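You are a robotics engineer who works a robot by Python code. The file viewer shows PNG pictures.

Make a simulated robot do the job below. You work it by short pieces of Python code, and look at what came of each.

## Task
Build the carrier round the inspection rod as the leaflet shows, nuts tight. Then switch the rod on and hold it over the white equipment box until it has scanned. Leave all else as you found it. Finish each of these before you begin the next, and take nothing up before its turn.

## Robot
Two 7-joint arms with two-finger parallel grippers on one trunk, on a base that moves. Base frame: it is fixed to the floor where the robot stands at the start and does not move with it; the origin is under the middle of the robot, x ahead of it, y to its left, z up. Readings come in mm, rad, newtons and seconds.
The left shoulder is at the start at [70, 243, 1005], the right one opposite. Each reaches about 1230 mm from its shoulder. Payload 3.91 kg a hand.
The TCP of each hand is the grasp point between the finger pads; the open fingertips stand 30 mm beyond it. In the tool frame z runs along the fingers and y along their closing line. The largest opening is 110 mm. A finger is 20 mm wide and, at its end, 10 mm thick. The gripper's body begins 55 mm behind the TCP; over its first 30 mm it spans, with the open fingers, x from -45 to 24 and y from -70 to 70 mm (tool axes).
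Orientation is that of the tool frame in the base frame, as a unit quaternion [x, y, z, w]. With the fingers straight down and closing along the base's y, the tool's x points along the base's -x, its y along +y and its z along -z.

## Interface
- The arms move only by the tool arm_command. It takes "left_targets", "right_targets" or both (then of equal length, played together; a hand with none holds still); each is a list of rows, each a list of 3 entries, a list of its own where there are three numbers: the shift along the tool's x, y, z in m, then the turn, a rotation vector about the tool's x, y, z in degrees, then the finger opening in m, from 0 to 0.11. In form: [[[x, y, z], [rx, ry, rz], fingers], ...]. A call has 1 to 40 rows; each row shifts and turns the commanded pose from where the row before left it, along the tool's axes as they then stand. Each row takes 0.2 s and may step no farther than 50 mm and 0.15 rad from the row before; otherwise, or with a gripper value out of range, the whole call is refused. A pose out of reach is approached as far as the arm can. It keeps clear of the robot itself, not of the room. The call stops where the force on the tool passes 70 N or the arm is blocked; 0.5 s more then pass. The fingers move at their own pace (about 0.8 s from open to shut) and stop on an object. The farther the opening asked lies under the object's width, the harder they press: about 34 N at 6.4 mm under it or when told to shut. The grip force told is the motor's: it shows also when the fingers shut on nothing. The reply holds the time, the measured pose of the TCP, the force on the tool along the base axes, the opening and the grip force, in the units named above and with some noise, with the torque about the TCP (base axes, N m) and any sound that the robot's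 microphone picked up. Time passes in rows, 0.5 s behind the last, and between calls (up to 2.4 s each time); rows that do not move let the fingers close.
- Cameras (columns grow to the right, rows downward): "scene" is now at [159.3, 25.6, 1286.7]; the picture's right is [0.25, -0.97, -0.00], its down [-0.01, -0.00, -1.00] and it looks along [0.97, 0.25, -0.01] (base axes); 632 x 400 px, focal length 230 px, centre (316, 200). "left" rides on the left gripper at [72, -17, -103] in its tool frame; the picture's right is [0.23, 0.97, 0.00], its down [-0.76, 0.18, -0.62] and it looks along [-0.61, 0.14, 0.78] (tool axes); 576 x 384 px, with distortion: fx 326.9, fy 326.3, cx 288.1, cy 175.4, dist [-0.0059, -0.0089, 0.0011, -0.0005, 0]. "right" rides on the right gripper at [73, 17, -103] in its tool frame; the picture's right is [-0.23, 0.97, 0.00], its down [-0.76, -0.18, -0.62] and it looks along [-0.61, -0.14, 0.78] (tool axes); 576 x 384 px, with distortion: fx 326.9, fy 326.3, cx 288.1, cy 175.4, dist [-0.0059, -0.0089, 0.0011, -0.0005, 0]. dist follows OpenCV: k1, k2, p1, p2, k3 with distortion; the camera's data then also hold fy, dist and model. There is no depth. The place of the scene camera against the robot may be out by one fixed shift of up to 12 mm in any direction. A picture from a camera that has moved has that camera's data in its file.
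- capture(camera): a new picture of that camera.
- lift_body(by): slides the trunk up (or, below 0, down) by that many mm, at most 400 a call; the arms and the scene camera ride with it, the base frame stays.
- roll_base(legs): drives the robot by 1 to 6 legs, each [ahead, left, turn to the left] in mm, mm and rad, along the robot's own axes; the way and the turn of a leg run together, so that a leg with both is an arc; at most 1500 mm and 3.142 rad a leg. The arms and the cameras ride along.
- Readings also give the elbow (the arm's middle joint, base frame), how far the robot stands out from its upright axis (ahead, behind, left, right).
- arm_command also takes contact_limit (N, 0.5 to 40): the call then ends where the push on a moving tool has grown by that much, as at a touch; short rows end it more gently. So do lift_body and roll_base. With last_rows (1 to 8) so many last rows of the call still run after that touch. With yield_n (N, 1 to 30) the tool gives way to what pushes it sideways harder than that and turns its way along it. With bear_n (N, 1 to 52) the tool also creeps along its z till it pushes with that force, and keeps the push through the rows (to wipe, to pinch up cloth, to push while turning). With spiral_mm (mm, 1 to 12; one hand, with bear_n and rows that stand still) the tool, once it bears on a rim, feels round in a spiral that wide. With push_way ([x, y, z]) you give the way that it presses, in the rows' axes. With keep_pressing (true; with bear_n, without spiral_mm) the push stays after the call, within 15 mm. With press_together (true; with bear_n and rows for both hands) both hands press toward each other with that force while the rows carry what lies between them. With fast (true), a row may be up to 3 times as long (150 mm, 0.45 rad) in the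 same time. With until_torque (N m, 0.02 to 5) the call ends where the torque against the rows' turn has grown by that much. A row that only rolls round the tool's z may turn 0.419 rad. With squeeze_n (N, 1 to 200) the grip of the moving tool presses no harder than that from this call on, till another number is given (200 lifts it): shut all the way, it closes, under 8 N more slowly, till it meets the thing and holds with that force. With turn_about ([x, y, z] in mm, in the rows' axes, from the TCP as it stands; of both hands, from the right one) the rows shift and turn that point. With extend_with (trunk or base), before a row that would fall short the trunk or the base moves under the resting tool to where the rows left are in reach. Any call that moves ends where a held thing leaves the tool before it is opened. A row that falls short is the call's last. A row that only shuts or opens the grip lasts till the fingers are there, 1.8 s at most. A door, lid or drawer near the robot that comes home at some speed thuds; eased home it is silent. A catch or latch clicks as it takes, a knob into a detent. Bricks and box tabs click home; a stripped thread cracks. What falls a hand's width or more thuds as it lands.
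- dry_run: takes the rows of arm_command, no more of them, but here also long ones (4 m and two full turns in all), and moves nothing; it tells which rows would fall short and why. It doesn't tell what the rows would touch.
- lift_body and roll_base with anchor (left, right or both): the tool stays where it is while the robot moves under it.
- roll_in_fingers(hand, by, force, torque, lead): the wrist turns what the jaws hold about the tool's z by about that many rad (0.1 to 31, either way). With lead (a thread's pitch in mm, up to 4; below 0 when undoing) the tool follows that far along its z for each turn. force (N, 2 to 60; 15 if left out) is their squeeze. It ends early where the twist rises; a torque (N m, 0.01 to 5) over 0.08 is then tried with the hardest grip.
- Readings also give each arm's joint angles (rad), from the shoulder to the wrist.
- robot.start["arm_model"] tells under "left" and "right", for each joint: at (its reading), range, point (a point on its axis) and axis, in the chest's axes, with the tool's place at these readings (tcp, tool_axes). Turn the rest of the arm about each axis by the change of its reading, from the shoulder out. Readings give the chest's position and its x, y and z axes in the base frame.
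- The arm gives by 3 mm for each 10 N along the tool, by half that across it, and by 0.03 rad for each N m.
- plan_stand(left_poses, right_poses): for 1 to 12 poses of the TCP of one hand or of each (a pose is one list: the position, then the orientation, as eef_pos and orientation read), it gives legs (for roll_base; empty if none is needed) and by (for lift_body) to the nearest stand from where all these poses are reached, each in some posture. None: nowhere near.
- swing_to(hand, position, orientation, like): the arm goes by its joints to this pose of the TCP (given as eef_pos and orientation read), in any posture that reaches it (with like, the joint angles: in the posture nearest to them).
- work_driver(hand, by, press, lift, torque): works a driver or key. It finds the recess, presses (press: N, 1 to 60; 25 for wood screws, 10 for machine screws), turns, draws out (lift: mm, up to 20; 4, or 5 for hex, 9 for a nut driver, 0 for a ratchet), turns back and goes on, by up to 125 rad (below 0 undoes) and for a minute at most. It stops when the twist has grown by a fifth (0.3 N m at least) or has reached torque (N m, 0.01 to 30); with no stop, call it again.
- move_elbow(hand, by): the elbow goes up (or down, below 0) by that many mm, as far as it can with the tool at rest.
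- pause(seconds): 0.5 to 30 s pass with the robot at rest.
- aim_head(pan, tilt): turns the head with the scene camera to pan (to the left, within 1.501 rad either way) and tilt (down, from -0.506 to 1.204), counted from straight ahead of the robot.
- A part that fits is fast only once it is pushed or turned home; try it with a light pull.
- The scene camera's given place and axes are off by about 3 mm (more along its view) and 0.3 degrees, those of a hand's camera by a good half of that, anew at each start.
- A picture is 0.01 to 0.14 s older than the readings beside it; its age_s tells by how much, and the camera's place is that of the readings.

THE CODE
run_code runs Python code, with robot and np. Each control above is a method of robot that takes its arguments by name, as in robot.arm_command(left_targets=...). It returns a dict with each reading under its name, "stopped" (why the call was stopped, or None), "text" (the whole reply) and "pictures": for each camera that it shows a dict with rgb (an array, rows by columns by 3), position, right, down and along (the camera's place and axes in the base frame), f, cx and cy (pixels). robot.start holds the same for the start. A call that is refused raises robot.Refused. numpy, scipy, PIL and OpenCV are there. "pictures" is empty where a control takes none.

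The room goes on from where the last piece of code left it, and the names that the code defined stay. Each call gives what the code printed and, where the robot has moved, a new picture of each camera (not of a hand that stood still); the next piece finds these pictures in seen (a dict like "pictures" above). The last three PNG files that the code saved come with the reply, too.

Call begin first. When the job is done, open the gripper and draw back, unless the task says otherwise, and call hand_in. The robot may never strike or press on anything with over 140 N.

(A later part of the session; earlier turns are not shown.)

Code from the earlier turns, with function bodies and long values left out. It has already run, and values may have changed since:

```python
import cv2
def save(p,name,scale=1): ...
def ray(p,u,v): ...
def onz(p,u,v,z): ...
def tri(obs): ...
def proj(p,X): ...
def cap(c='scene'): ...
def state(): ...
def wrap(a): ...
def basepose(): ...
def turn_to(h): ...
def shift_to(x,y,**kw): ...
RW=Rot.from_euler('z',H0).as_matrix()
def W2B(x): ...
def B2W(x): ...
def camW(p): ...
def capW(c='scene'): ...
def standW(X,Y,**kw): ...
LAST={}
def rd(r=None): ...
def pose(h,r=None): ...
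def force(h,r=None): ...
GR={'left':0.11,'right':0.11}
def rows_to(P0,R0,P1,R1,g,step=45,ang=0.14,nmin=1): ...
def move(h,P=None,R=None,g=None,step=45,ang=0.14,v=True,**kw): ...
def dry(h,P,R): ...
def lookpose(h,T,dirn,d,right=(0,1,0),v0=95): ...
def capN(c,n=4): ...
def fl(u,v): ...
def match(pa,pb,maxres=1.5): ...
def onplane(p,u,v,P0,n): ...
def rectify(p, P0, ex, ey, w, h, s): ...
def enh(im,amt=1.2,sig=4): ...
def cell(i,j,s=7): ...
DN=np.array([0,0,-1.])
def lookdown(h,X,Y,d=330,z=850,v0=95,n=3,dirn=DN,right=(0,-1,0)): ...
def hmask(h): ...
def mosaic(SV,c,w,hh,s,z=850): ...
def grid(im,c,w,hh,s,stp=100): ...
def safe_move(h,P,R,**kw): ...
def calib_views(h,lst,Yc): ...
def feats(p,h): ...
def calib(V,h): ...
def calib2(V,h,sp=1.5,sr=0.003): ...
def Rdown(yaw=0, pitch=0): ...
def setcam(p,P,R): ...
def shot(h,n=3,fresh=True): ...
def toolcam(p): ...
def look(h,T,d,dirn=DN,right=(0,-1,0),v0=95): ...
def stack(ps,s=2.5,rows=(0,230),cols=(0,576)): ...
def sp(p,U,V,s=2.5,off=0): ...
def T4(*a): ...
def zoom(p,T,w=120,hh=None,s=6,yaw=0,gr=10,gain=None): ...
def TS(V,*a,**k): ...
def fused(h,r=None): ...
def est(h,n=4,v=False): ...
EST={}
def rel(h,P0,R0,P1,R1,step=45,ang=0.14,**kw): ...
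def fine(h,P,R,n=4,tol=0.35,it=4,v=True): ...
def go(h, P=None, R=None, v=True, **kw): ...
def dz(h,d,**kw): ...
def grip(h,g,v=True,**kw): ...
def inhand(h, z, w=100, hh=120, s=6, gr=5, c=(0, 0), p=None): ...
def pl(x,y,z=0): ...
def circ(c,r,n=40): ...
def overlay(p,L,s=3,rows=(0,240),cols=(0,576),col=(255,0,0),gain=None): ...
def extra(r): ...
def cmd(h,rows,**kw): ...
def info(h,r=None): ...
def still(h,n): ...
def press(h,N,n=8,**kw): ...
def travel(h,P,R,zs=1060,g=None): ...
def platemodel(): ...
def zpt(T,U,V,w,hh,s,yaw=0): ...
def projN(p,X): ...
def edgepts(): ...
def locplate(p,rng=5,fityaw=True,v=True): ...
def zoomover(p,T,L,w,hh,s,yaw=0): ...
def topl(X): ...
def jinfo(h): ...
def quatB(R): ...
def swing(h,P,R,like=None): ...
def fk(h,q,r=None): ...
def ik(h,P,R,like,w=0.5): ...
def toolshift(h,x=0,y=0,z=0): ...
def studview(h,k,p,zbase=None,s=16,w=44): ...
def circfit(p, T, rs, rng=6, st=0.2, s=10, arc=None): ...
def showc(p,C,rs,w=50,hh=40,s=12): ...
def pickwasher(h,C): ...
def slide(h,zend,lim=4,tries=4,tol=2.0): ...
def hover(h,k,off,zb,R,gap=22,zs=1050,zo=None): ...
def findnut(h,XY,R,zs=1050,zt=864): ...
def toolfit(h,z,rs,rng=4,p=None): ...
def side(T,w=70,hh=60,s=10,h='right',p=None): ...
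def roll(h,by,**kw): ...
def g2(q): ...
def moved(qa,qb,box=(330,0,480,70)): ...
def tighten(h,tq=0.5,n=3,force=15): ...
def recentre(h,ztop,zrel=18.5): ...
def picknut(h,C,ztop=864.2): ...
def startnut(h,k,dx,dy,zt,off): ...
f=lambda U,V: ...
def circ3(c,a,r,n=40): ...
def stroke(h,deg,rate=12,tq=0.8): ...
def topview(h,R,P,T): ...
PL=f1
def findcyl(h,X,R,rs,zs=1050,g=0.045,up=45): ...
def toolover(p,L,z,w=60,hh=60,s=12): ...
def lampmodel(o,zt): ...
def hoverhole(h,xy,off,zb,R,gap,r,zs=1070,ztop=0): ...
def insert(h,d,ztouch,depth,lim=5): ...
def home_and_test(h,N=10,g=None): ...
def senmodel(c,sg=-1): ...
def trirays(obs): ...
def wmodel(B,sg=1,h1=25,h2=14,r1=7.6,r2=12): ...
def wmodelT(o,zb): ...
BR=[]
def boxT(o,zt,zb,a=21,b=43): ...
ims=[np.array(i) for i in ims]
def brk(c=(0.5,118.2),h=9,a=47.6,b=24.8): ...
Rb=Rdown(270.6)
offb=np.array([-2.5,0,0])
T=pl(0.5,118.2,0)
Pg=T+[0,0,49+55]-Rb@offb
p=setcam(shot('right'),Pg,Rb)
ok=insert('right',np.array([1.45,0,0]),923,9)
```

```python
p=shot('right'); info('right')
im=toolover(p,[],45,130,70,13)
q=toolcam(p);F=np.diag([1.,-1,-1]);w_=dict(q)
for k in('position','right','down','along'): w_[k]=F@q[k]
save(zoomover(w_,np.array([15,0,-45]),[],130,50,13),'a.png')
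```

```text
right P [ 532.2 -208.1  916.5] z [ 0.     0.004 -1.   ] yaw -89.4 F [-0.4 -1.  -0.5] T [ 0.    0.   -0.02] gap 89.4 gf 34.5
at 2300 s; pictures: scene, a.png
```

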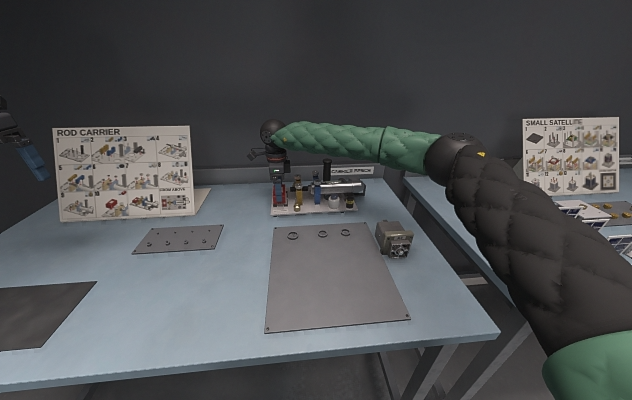

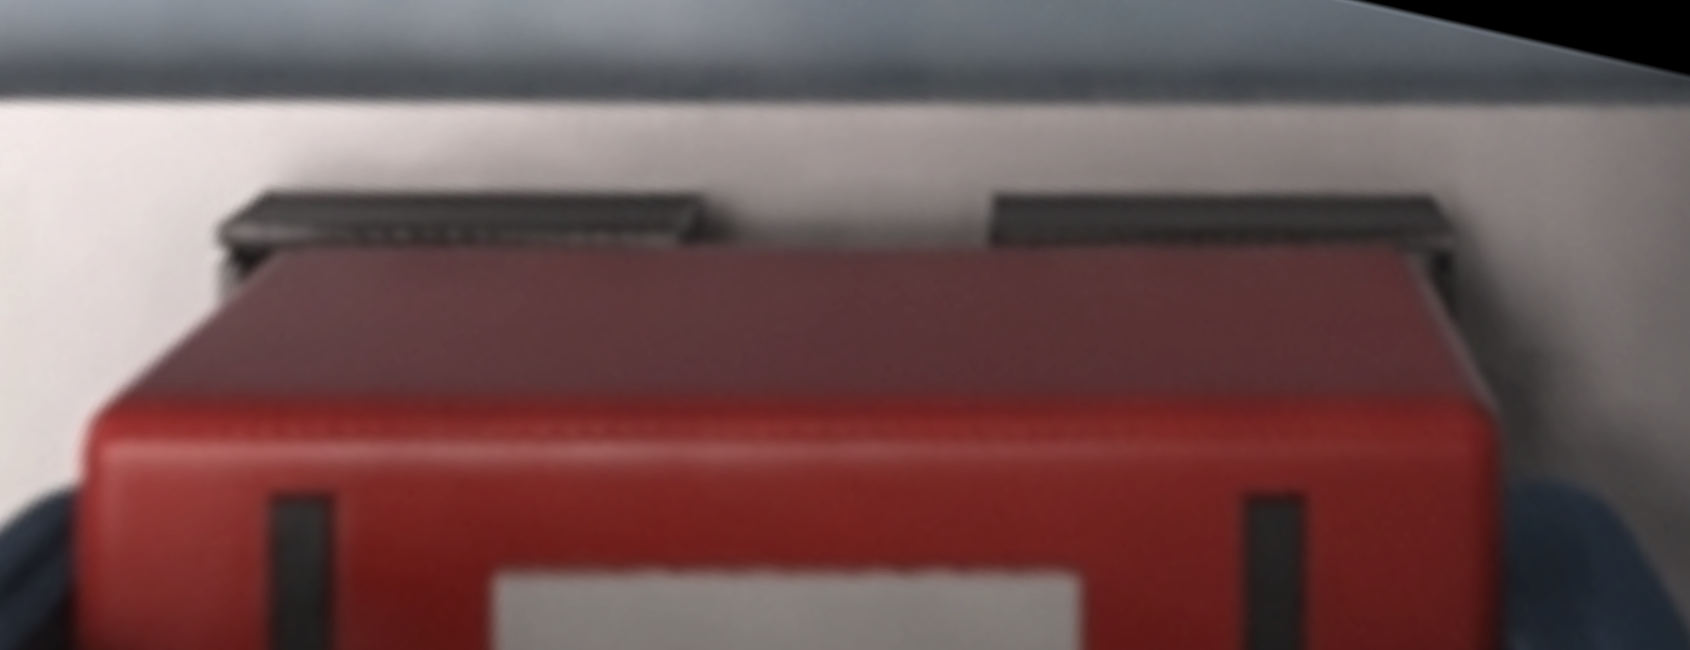

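```python
r=press('right',6,n=6); rd(); extra(LAST['r']); info('right'); print(RW.T@np.array(LAST['r']['right_mean force']))
```

```text
right P [ 532.3 -208.2  916.4] z [ 0.     0.006 -1.   ] yaw -89.3 F [-0.5 -0.7  3.3] T [ 0.06  0.03 -0.02] gap 89.4 gf 33.7 
right P [ 532.3 -208.1  916.4] z [ 0.     0.006 -1.   ] yaw -89.3 F [-0.7 -0.6  3.7] T [ 0.05  0.03 -0.01] gap 89.4 gf 34.0 
[-0.489 -0.854  3.33 ]
at 2302 s; pictures: scene
```

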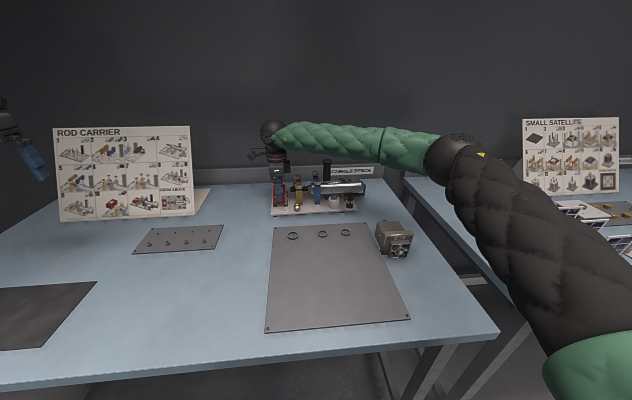

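```python
r=cmd('right',[[[0,0,-0.003],[0,0,0],0.0],[[-0.001,0,0],[0,0,0],0.0]]); EST['right']=fused('right'); info('right')
r=dz('right',-11,step=1.5,contact_limit=5)
```

```text
right P [ 532.5 -208.   916.5] z [ 0.     0.002 -1.   ] yaw -89.3 F [ 0.3  0.1 -0.5] T [ 0.06 -0.06  0.02] gap 89.4 gf 34.3 
   >> stopped in row 4 (right hand): the force on the tool changed by as much as was asked; the commanded pose now lies on the row's line, as far along as the tool got
right P [ 531.8 -208.5  917.6] z [ 0.     0.004 -1.   ] yaw -89.4 F [ 0.8  0.1 -0.9] T [ 0.05 -0.09  0.  ] gap 89.4 gf 34.0 STOP
at 2303 s; pictures: scene
```

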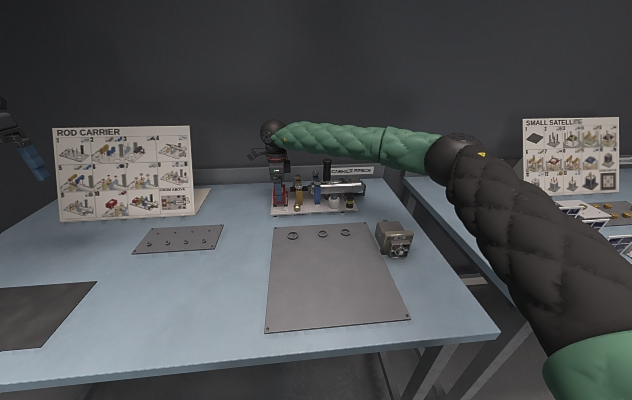

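```python
def bview(zc=45,xc=15,s=13):
    p=shot('right');q=toolcam(p);F=np.diag([1.,-1,-1]);w_=dict(q)
    for k in('position','right','down','along'): w_[k]=F@q[k]
    return np.array(zoomover(w_,np.array([xc,0,-zc]),[],130,40,s))
i1=bview()
r=dz('right',7,step=3); rd(); info('right'); print(RW.T@np.array(LAST['r']['right_mean force']))
i2=bview()
save(np.vstack([i1,i2]),'a.png')
```

```text
right P [ 532.  -206.8  924.7] z [-0.002  0.002 -1.   ] yaw -89.4 F [ 0.2 -0.3 -2.7] T [-0.01  0.01  0.01] gap 89.4 gf 34.1 
right P [ 532.  -206.8  924.7] z [-0.002  0.002 -1.   ] yaw -89.4 F [-0.2  0.6 -1.7] T [-0.08 -0.01  0.01] gap 89.4 gf 34.0 
[-0.158 -0.167 -1.77 ]
at 2306 s; pictures: scene, right, a.png
```

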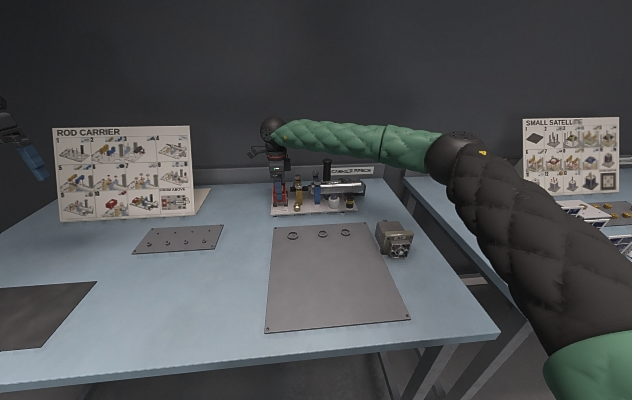

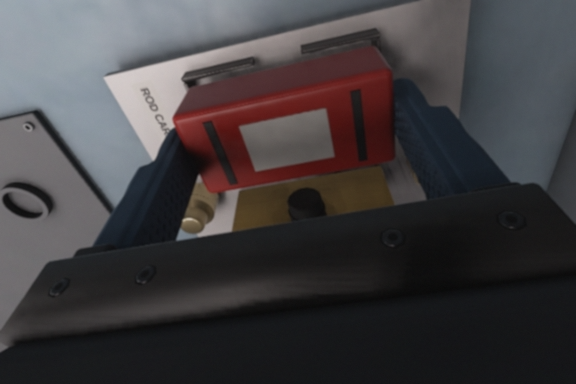

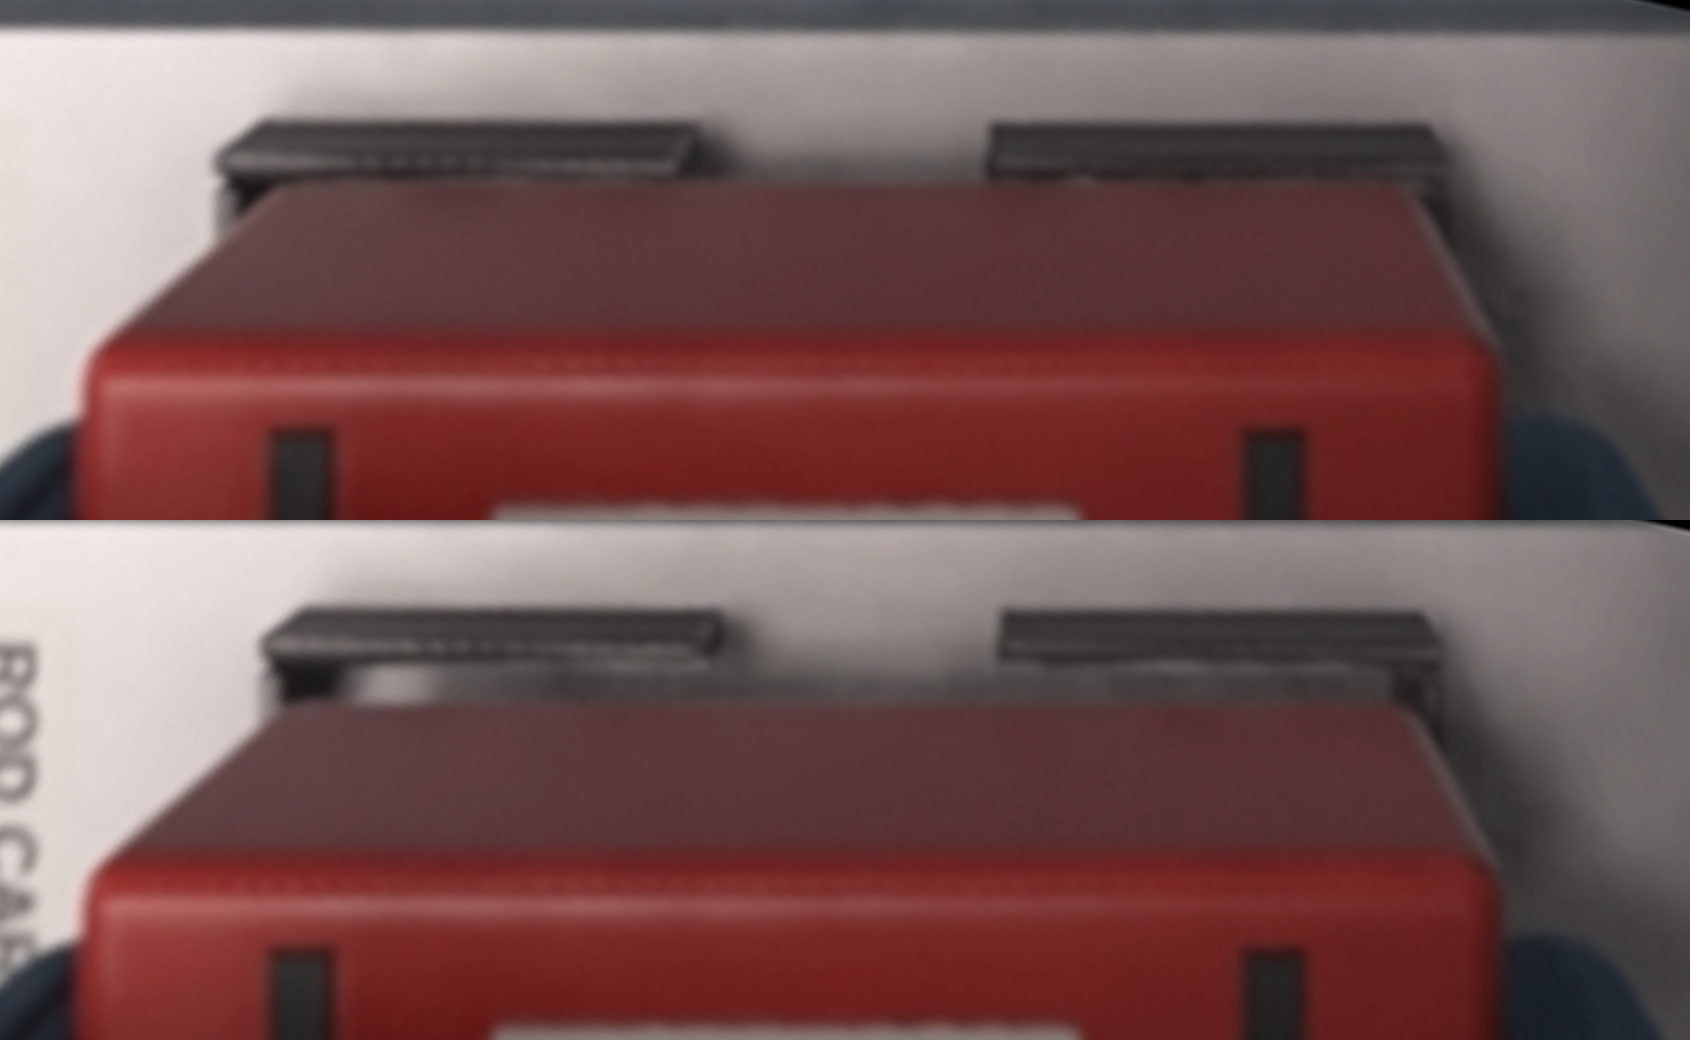

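```python
P0,R0=EST['right']
go('right',P0+[-0.5,-0.2,0],v=False)
r=dz('right',-16,step=1.5,contact_limit=5)
i1=bview()
if EST['right'][0][2]>914.5:
    r=press('right',14,n=10,spiral_mm=2.5); rd(); extra(LAST['r']); info('right')
i2=bview()
save(np.vstack([i1,i2]),'a.png')
```

```text
>> stopped in row 7 (right hand): the force on the tool changed by as much as was asked; the commanded pose now lies on the row's line, as far along as the tool got
right P [ 531.6 -207.6  917.5] z [ 0.     0.004 -1.   ] yaw -89.4 F [ 1.2 -0.1 -0.9] T [0.05 0.01 0.01] gap 89.4 gf 33.8 STOP
   >> the right tool went since the first touch: [-0.8, -0.2, 0.0] | heard: snap | stopped in row 10 (right hand): it sank and bears again, or is held from two sides; the commanded pose is now the measured one
right P [ 531.8 -209.5  908.9] z [ 0.     0.002 -1.   ] yaw -89.5 F [-1.  -1.9 -0.3] T [0.09 0.03 0.  ] gap 89.4 gf 34.4 STOP
right P [ 531.8 -209.5  908.9] z [ 0.     0.002 -1.   ] yaw -89.5 F [ 0.  -1.2 -1. ] T [ 0.06 -0.05 -0.05] gap 89.4 gf 33.7
at 2313 s; pictures: scene, right, a.png
```

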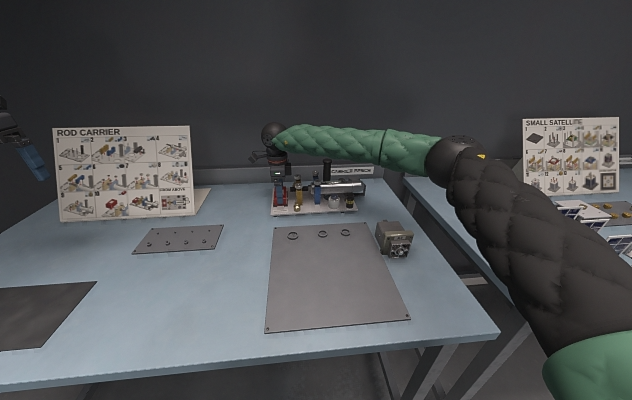

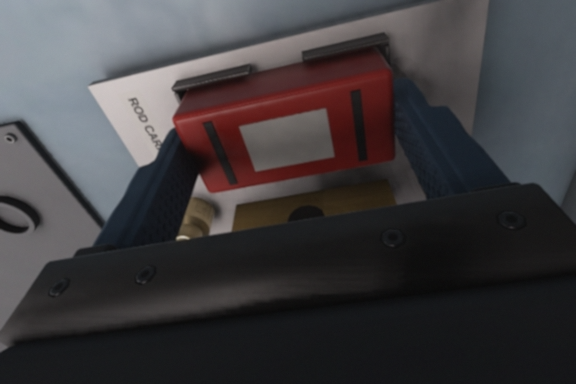

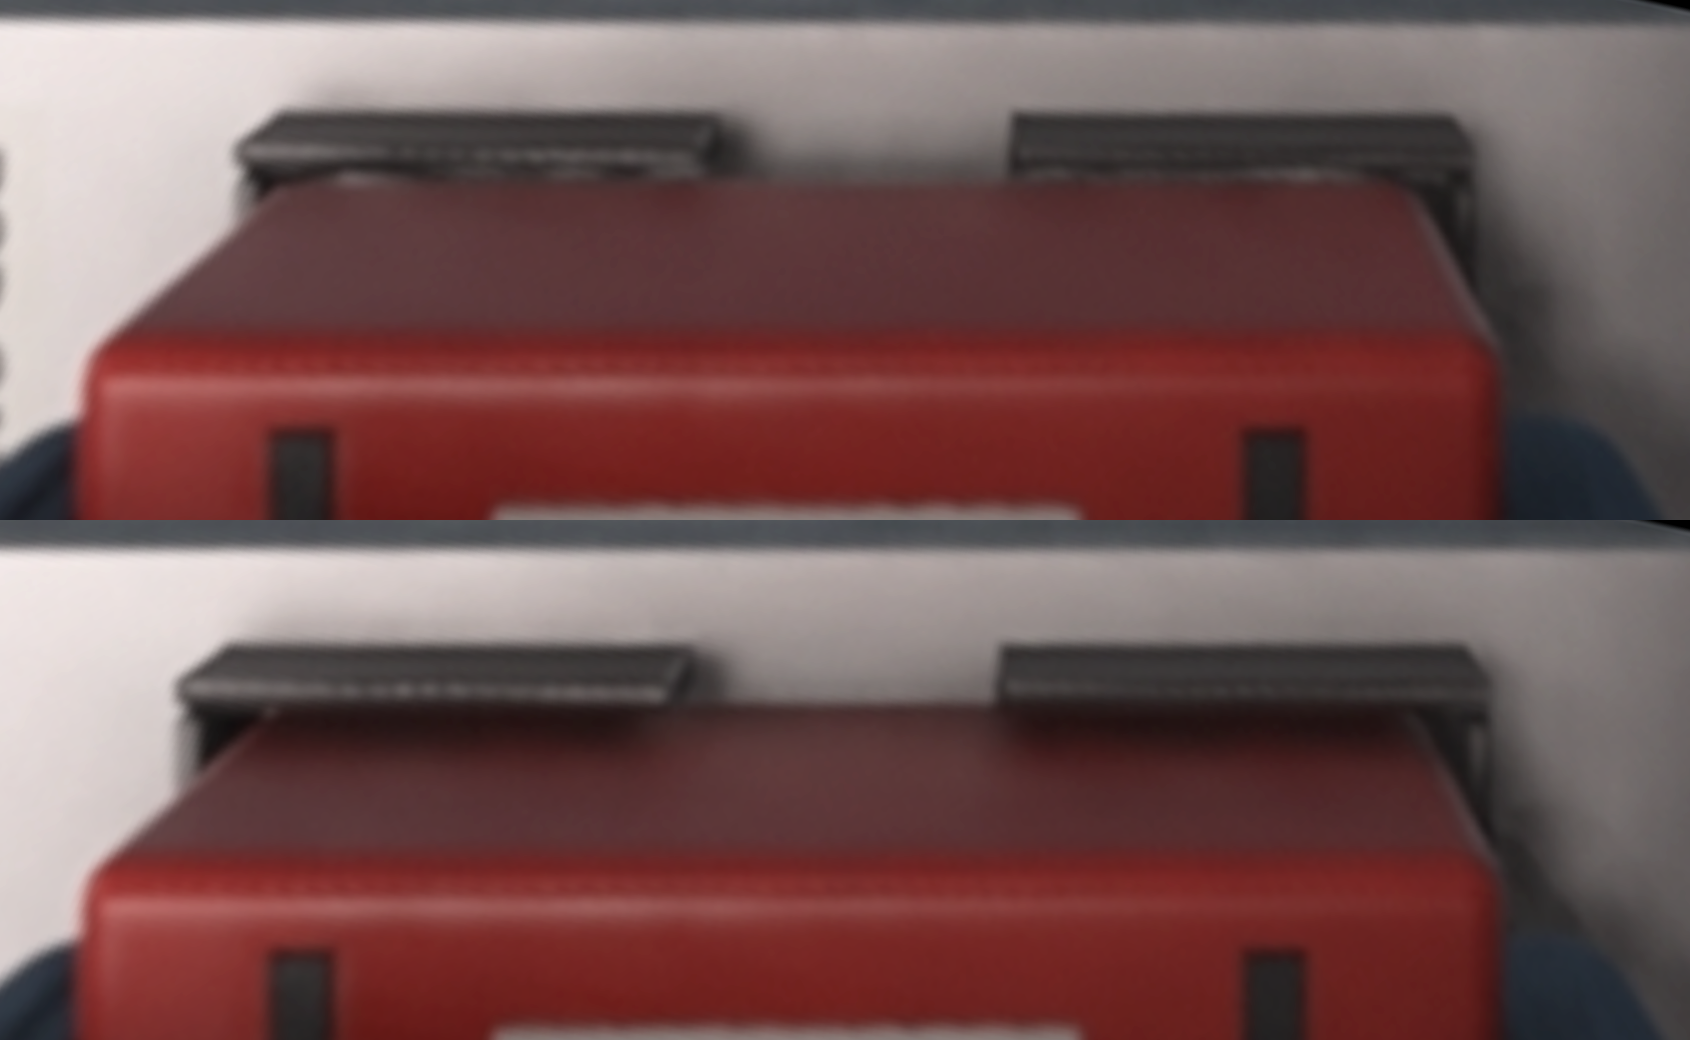

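```python
grip('right',0.098)
EST['right']=fused('right')
r=dz('right',70,step=10,contact_limit=4)
go('right',[EST['right'][0][0],EST['right'][0][1],1080],v=False)
GR['right']=0.11
P,R=lookpose('right',pl(0,-20,40),DN,330,right=(0,-1,0),v0=100); print(P,R[:,2])
print(dry('right',P,R))
```

```text
right P [ 531.8 -211.3  908.7] z [-0.002  0.    -1.   ] yaw -89.5 F [ 0.9 -0.6 -0.1] T [-0.01  0.02  0.03] gap 98.7 gf 0.0 
right P [ 531.8 -211.3  977.8] z [-0.002  0.    -1.   ] yaw -89.5 F [ 1.3 -0.   0. ] T [-0.01  0.01  0.01] gap 98.7 gf 0.0 
[ 508.356 -347.479 1110.707] [ 0.431  0.001 -0.902]
every row is in reach
at 2318 s; pictures: scene, right
```

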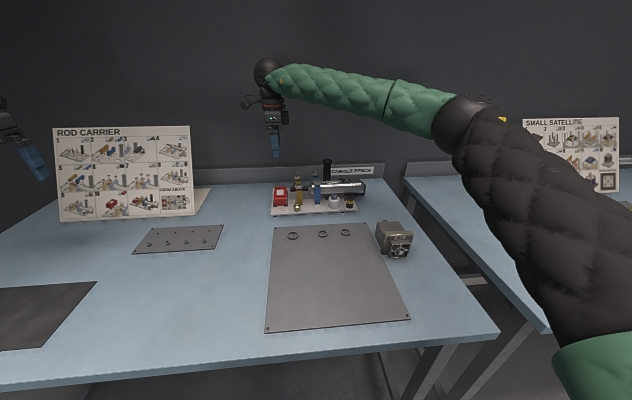

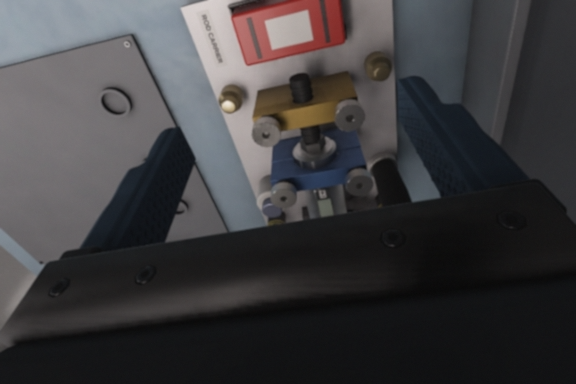

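```python
r=go('right',P,R,v=False); jinfo('right')
pT=shot('right')
save(zoom(pT,pl(0,-20,30),420,240,4,0,gr=50),'a.png')
```

```text
right [ 1.86  0.6  -1.61  1.66 -1.72  1.45  0.84] elbow [ 143. -768. 1225.]
at 2321 s; pictures: scene, right, a.png
```

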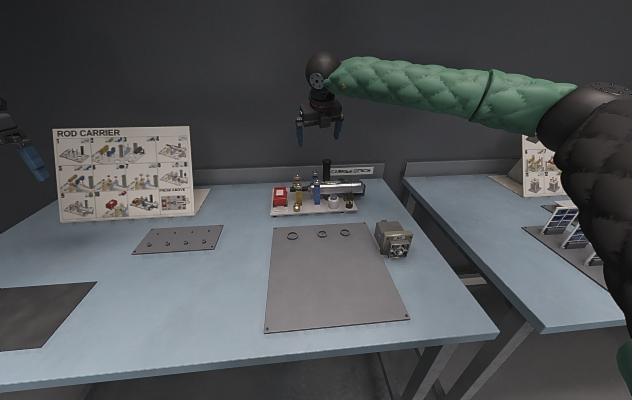

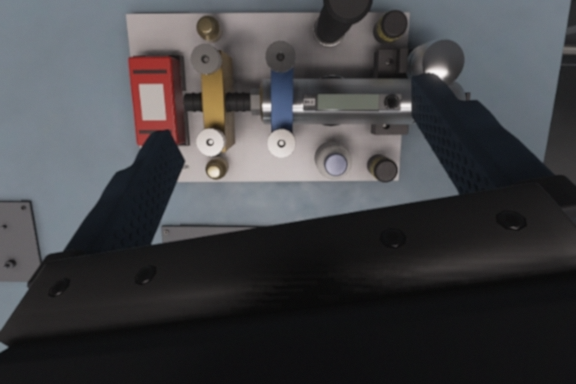

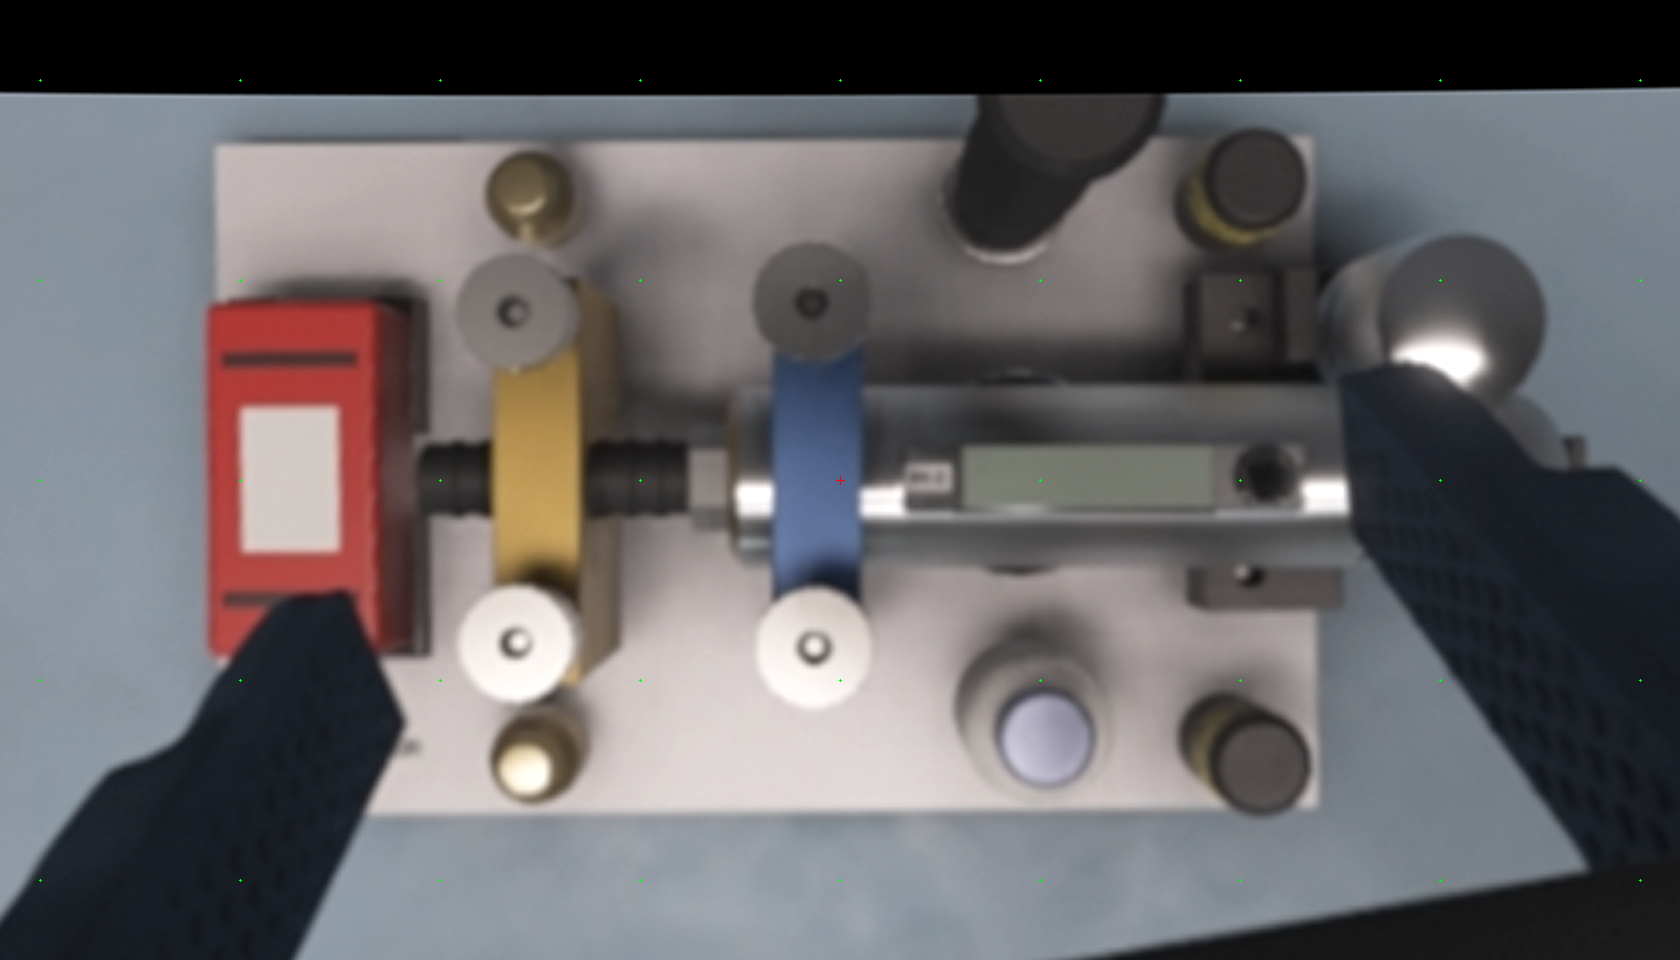

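View /workdir/runs/start0/pan.png

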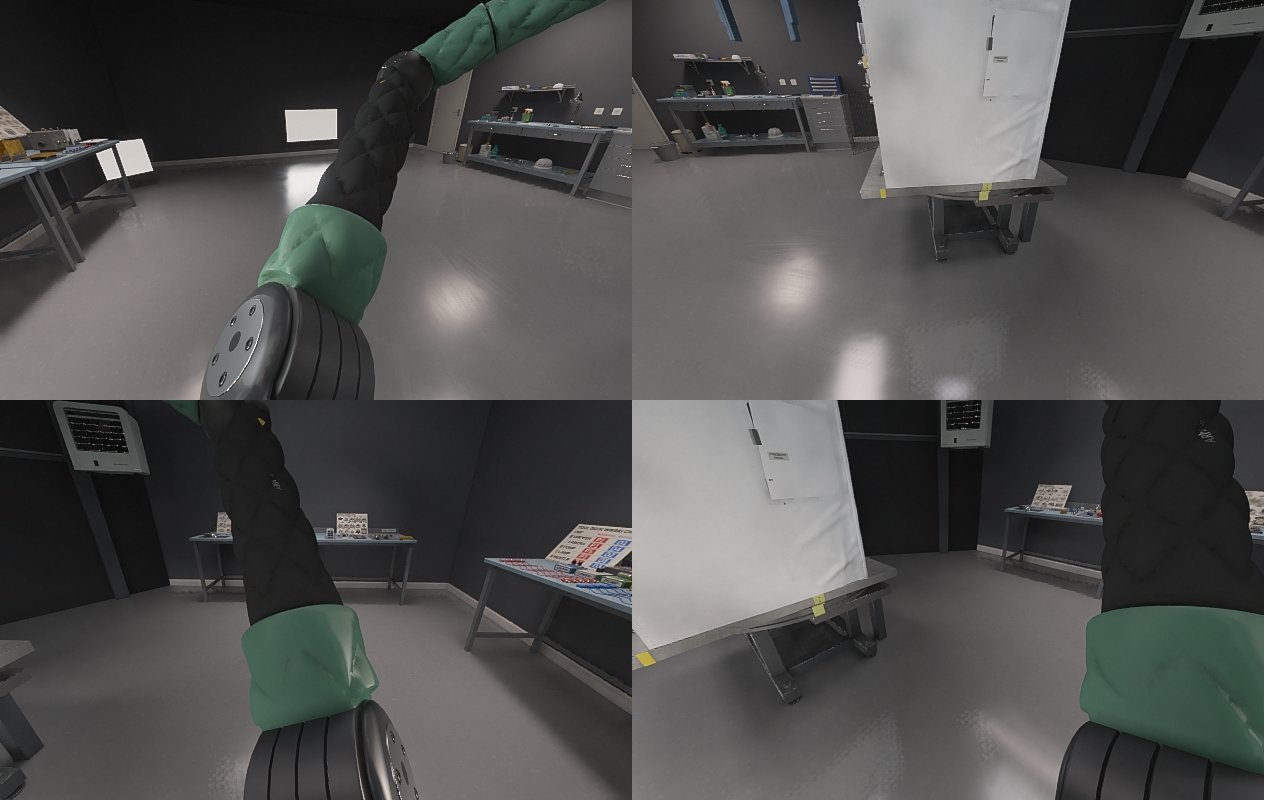

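View /workdir/runs/start0/map.png

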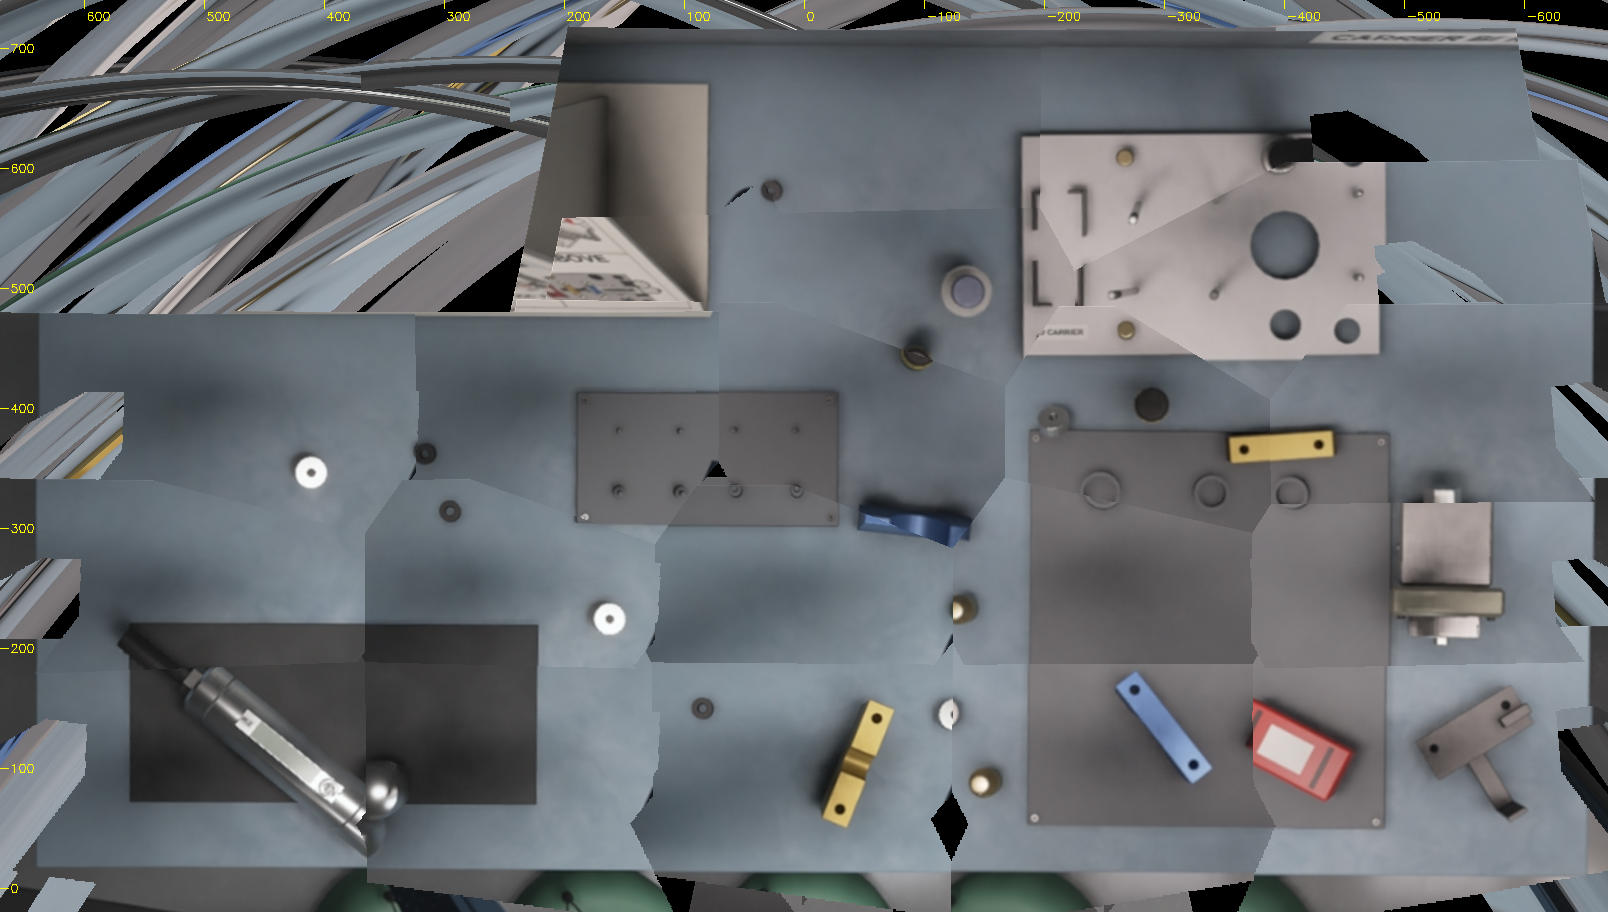

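```python
from PIL import Image
save(np.array(Image.fromarray(robot.start['pictures']['scene']['rgb']).resize((1580,1000),Image.BICUBIC)),'a.png')
print(LAST['r']['text'])
```

```text
time: 2320.7
left_eef_pos: [1764.1, -2956.5, 1116.6]
left_orientation: [0.76, -0.65, -0.001, 0.002]
left_ft_force: [0.6, 0.3, 0.3]
left_mean force: [0.01, 0.27, 0.4]
left_wrist_torque: [-0.01, 0.0, 0.0]
left_finger_gap: 110.0
left_grasp_force: 0.1
left_joint angles: [1.957, 1.333, -1.6, 1.778, -1.407, 1.881, 0.473]
left_elbow: [1872.3, -2485.0, 1151.6]
right_eef_pos: [1128.3, -3268.6, 1111.5]
right_orientation: [0.809, -0.544, 0.151, 0.164]
right_ft_force: [-0.2, -0.6, 0.5]
right_mean force: [0.1, -0.34, -0.07]
right_wrist_torque: [-0.02, -0.02, -0.01]
right_finger_gap: 110.1
right_grasp_force: 0.0
right_joint angles: [1.864, 0.597, -1.606, 1.656, -1.717, 1.454, 0.838]
right_elbow: [656.2, -2974.7, 1223.0]
trunk travel left (down, up): [-537.0, 403.0]
robot x, y, heading: [1088.5, -2384.0, -1.415]
stands out: [924.0, 270.0, 842.0, 595.0]
chest position: [1091.5, -2391.8, 1091.7]
chest axes: [[0.153, -0.9882, -0.009], [0.9882, 0.1531, -0.0027], [0.0041, -0.0085, 1.0]]
head pan, tilt: [-0.099, 0.55]
at 2321 s; pictures: a.png
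```

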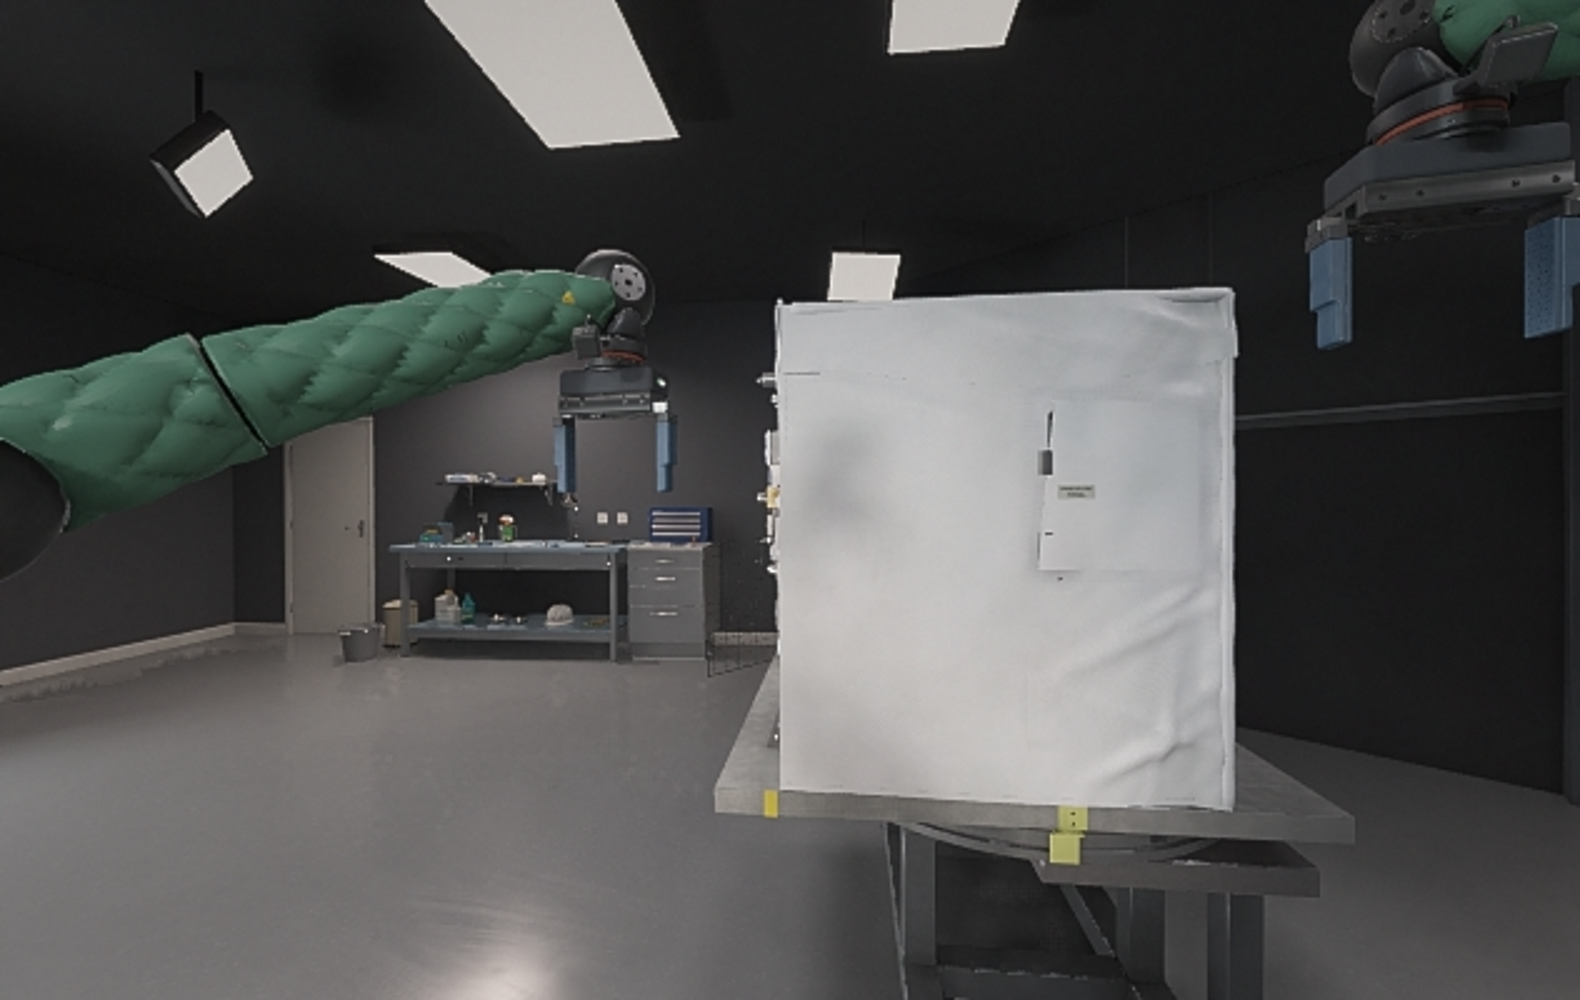

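```python
r=safe_move('right',np.array([250,-520,1150.]),Rdown(180)); jinfo('right')
r=safe_move('left',np.array([280,60,1150.]),Rdown(180)); jinfo('left')
print(LAST['r']['stands out'])
r=robot.roll_base(legs=[[-900,-300,0]]); rd(r); extra(r); print(r['robot x, y, heading'],r['stopped'])
r=robot.aim_head(pan=1.2,tilt=0.2); rd(r)
```

```text
right [ 1.96  1.02 -1.52  2.07 -1.21  1.79  1.09] elbow [ -11. -932. 1215.]
left [ 1.96  1.05 -1.54  1.99 -1.24  1.82  0.99] elbow [ -21.  441. 1209.]
[756.0, 270.0, 776.0, 766.0]
[649.3, -1525.3, -1.418] None
at 2332 s; pictures: scene, right, left
```

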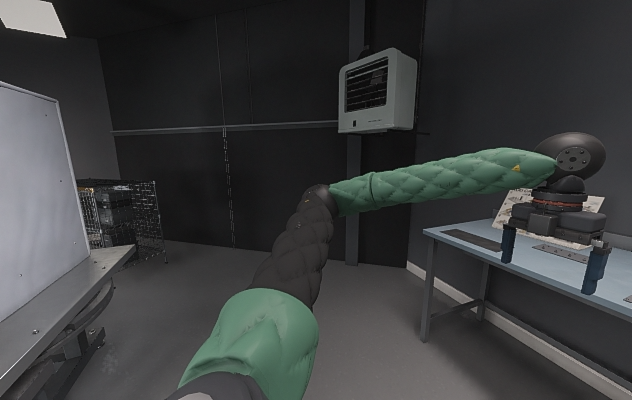

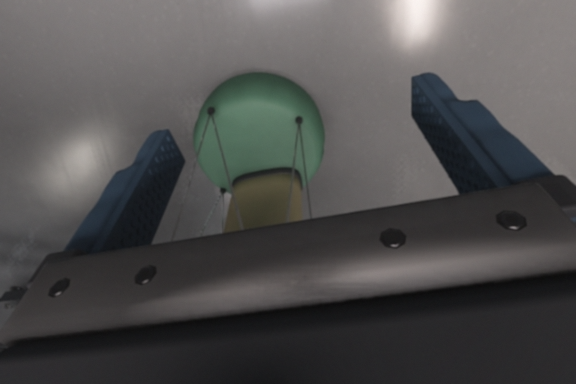

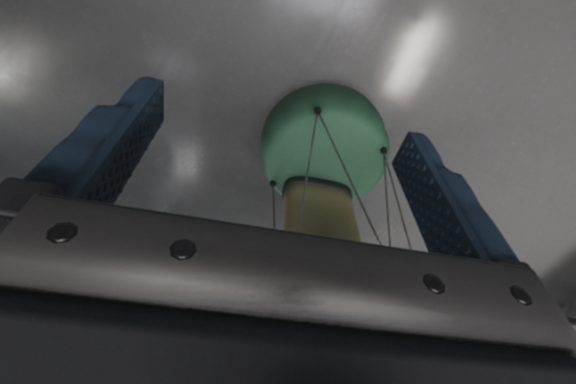

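```python
r=turn_to(0.9); rd(r); extra(r)
r=robot.lift_body(by=395); rd(r); extra(r); print(r['robot x, y, heading'], r['trunk travel left (down, up)'])
r=robot.aim_head(pan=0.0,tilt=0.2); rd(r)
def capB(c='scene',n=3):
    ps=[cap(c) for i in range(n)]
    p=dict(ps[-1]);p['rgb']=np.mean([q['rgb'].astype(float) for q in ps],0).round().astype(np.uint8)
    for k in ('position','right','down','along'): p[k]=np.array(p[k],float)
    return p
def big(p,s=2.5): return cv2.resize(p['rgb'],None,fx=s,fy=s,interpolation=cv2.INTER_CUBIC)
SB=[capB()]; print(SB[0]['position']); save(big(SB[0]),'a.png')
```

```text
[649.5, -1525.3, 0.955] [-934.0, 6.0]
[  746.1 -1387.2  1748.3]
at 2346 s; pictures: scene, right, left, a.png
```

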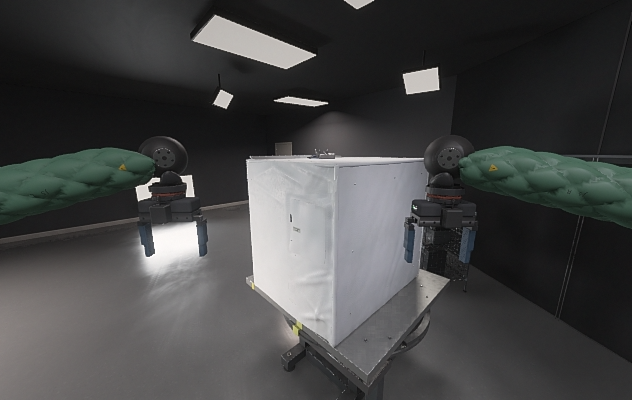

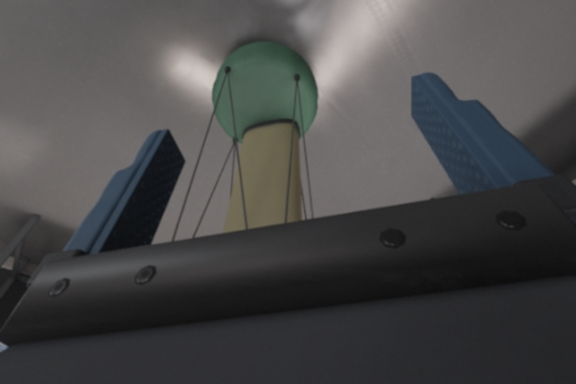

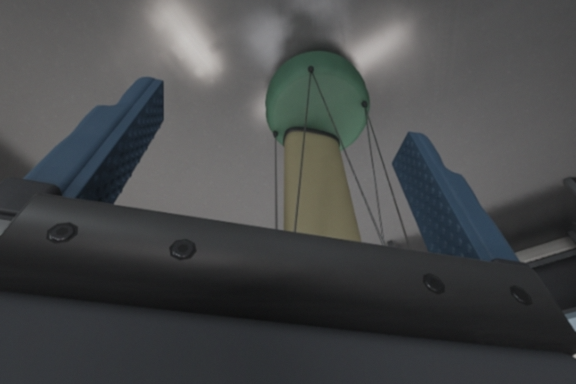

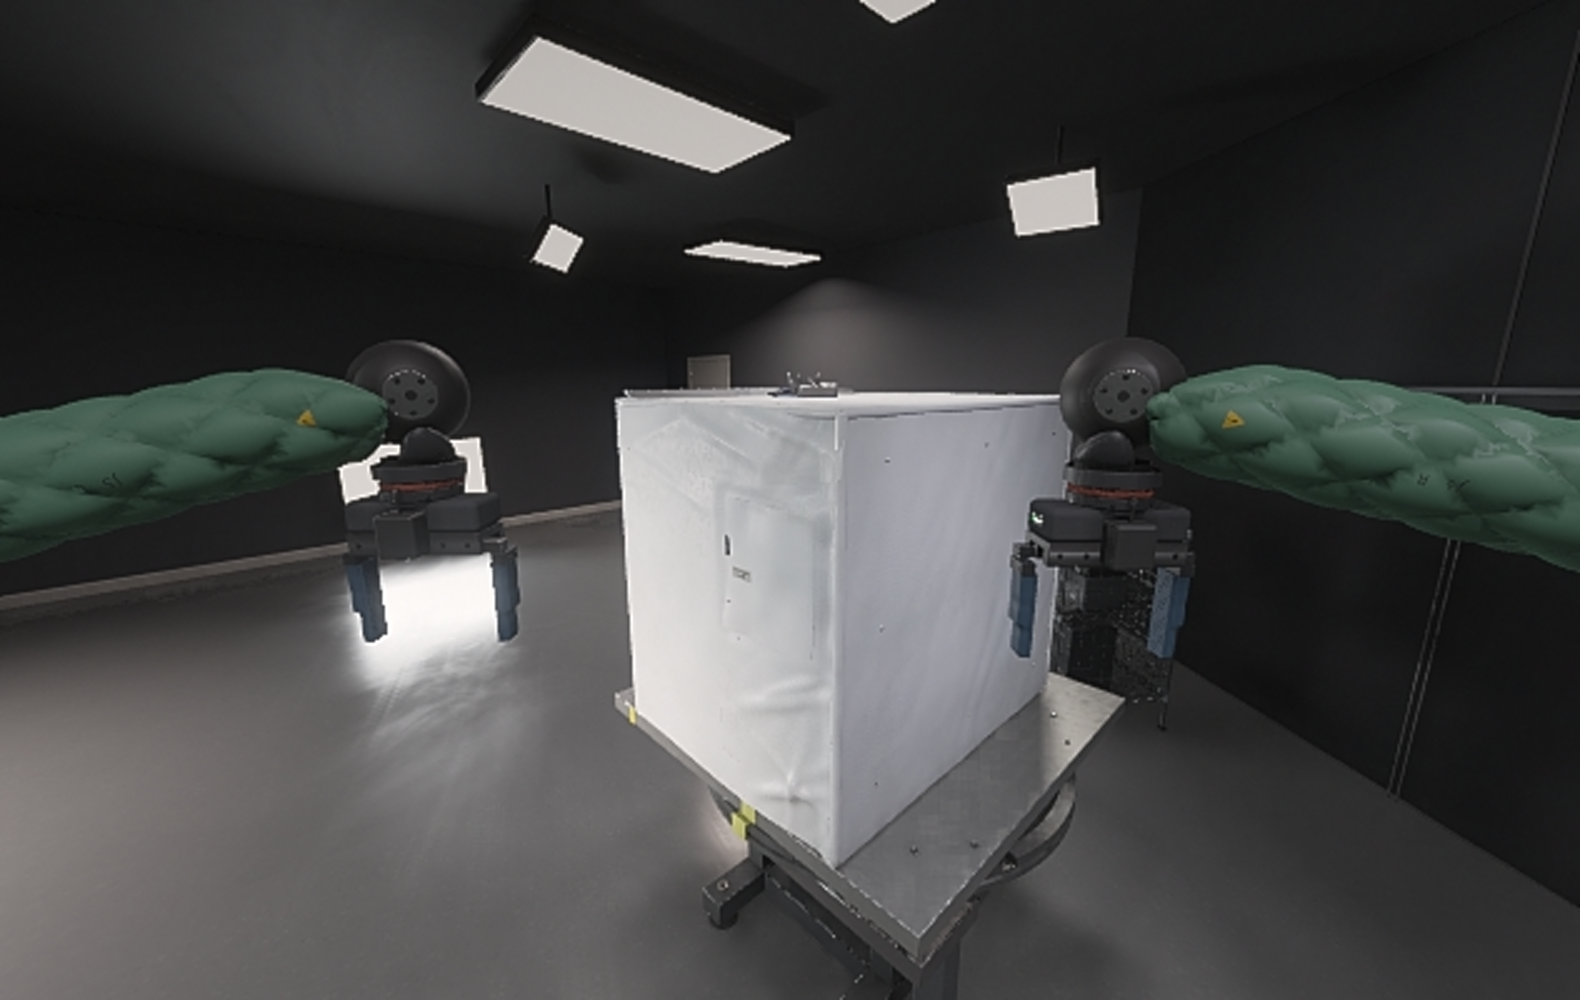

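```python
r=shift_to(200,-600); rd(r); extra(r)
r=turn_to(0.5); rd(r); extra(r)
r=robot.aim_head(pan=0.0,tilt=0.25); rd(r)
SB.append(capB())
r=robot.aim_head(pan=0.9,tilt=0.35); rd(r)
save(np.hstack([SB[-1]['rgb'],capB()['rgb']]),'a.png'); print(r['robot x, y, heading'])
```

```text
[193.7, -592.5, 0.494]
at 2357 s; pictures: scene, right, left, a.png
```

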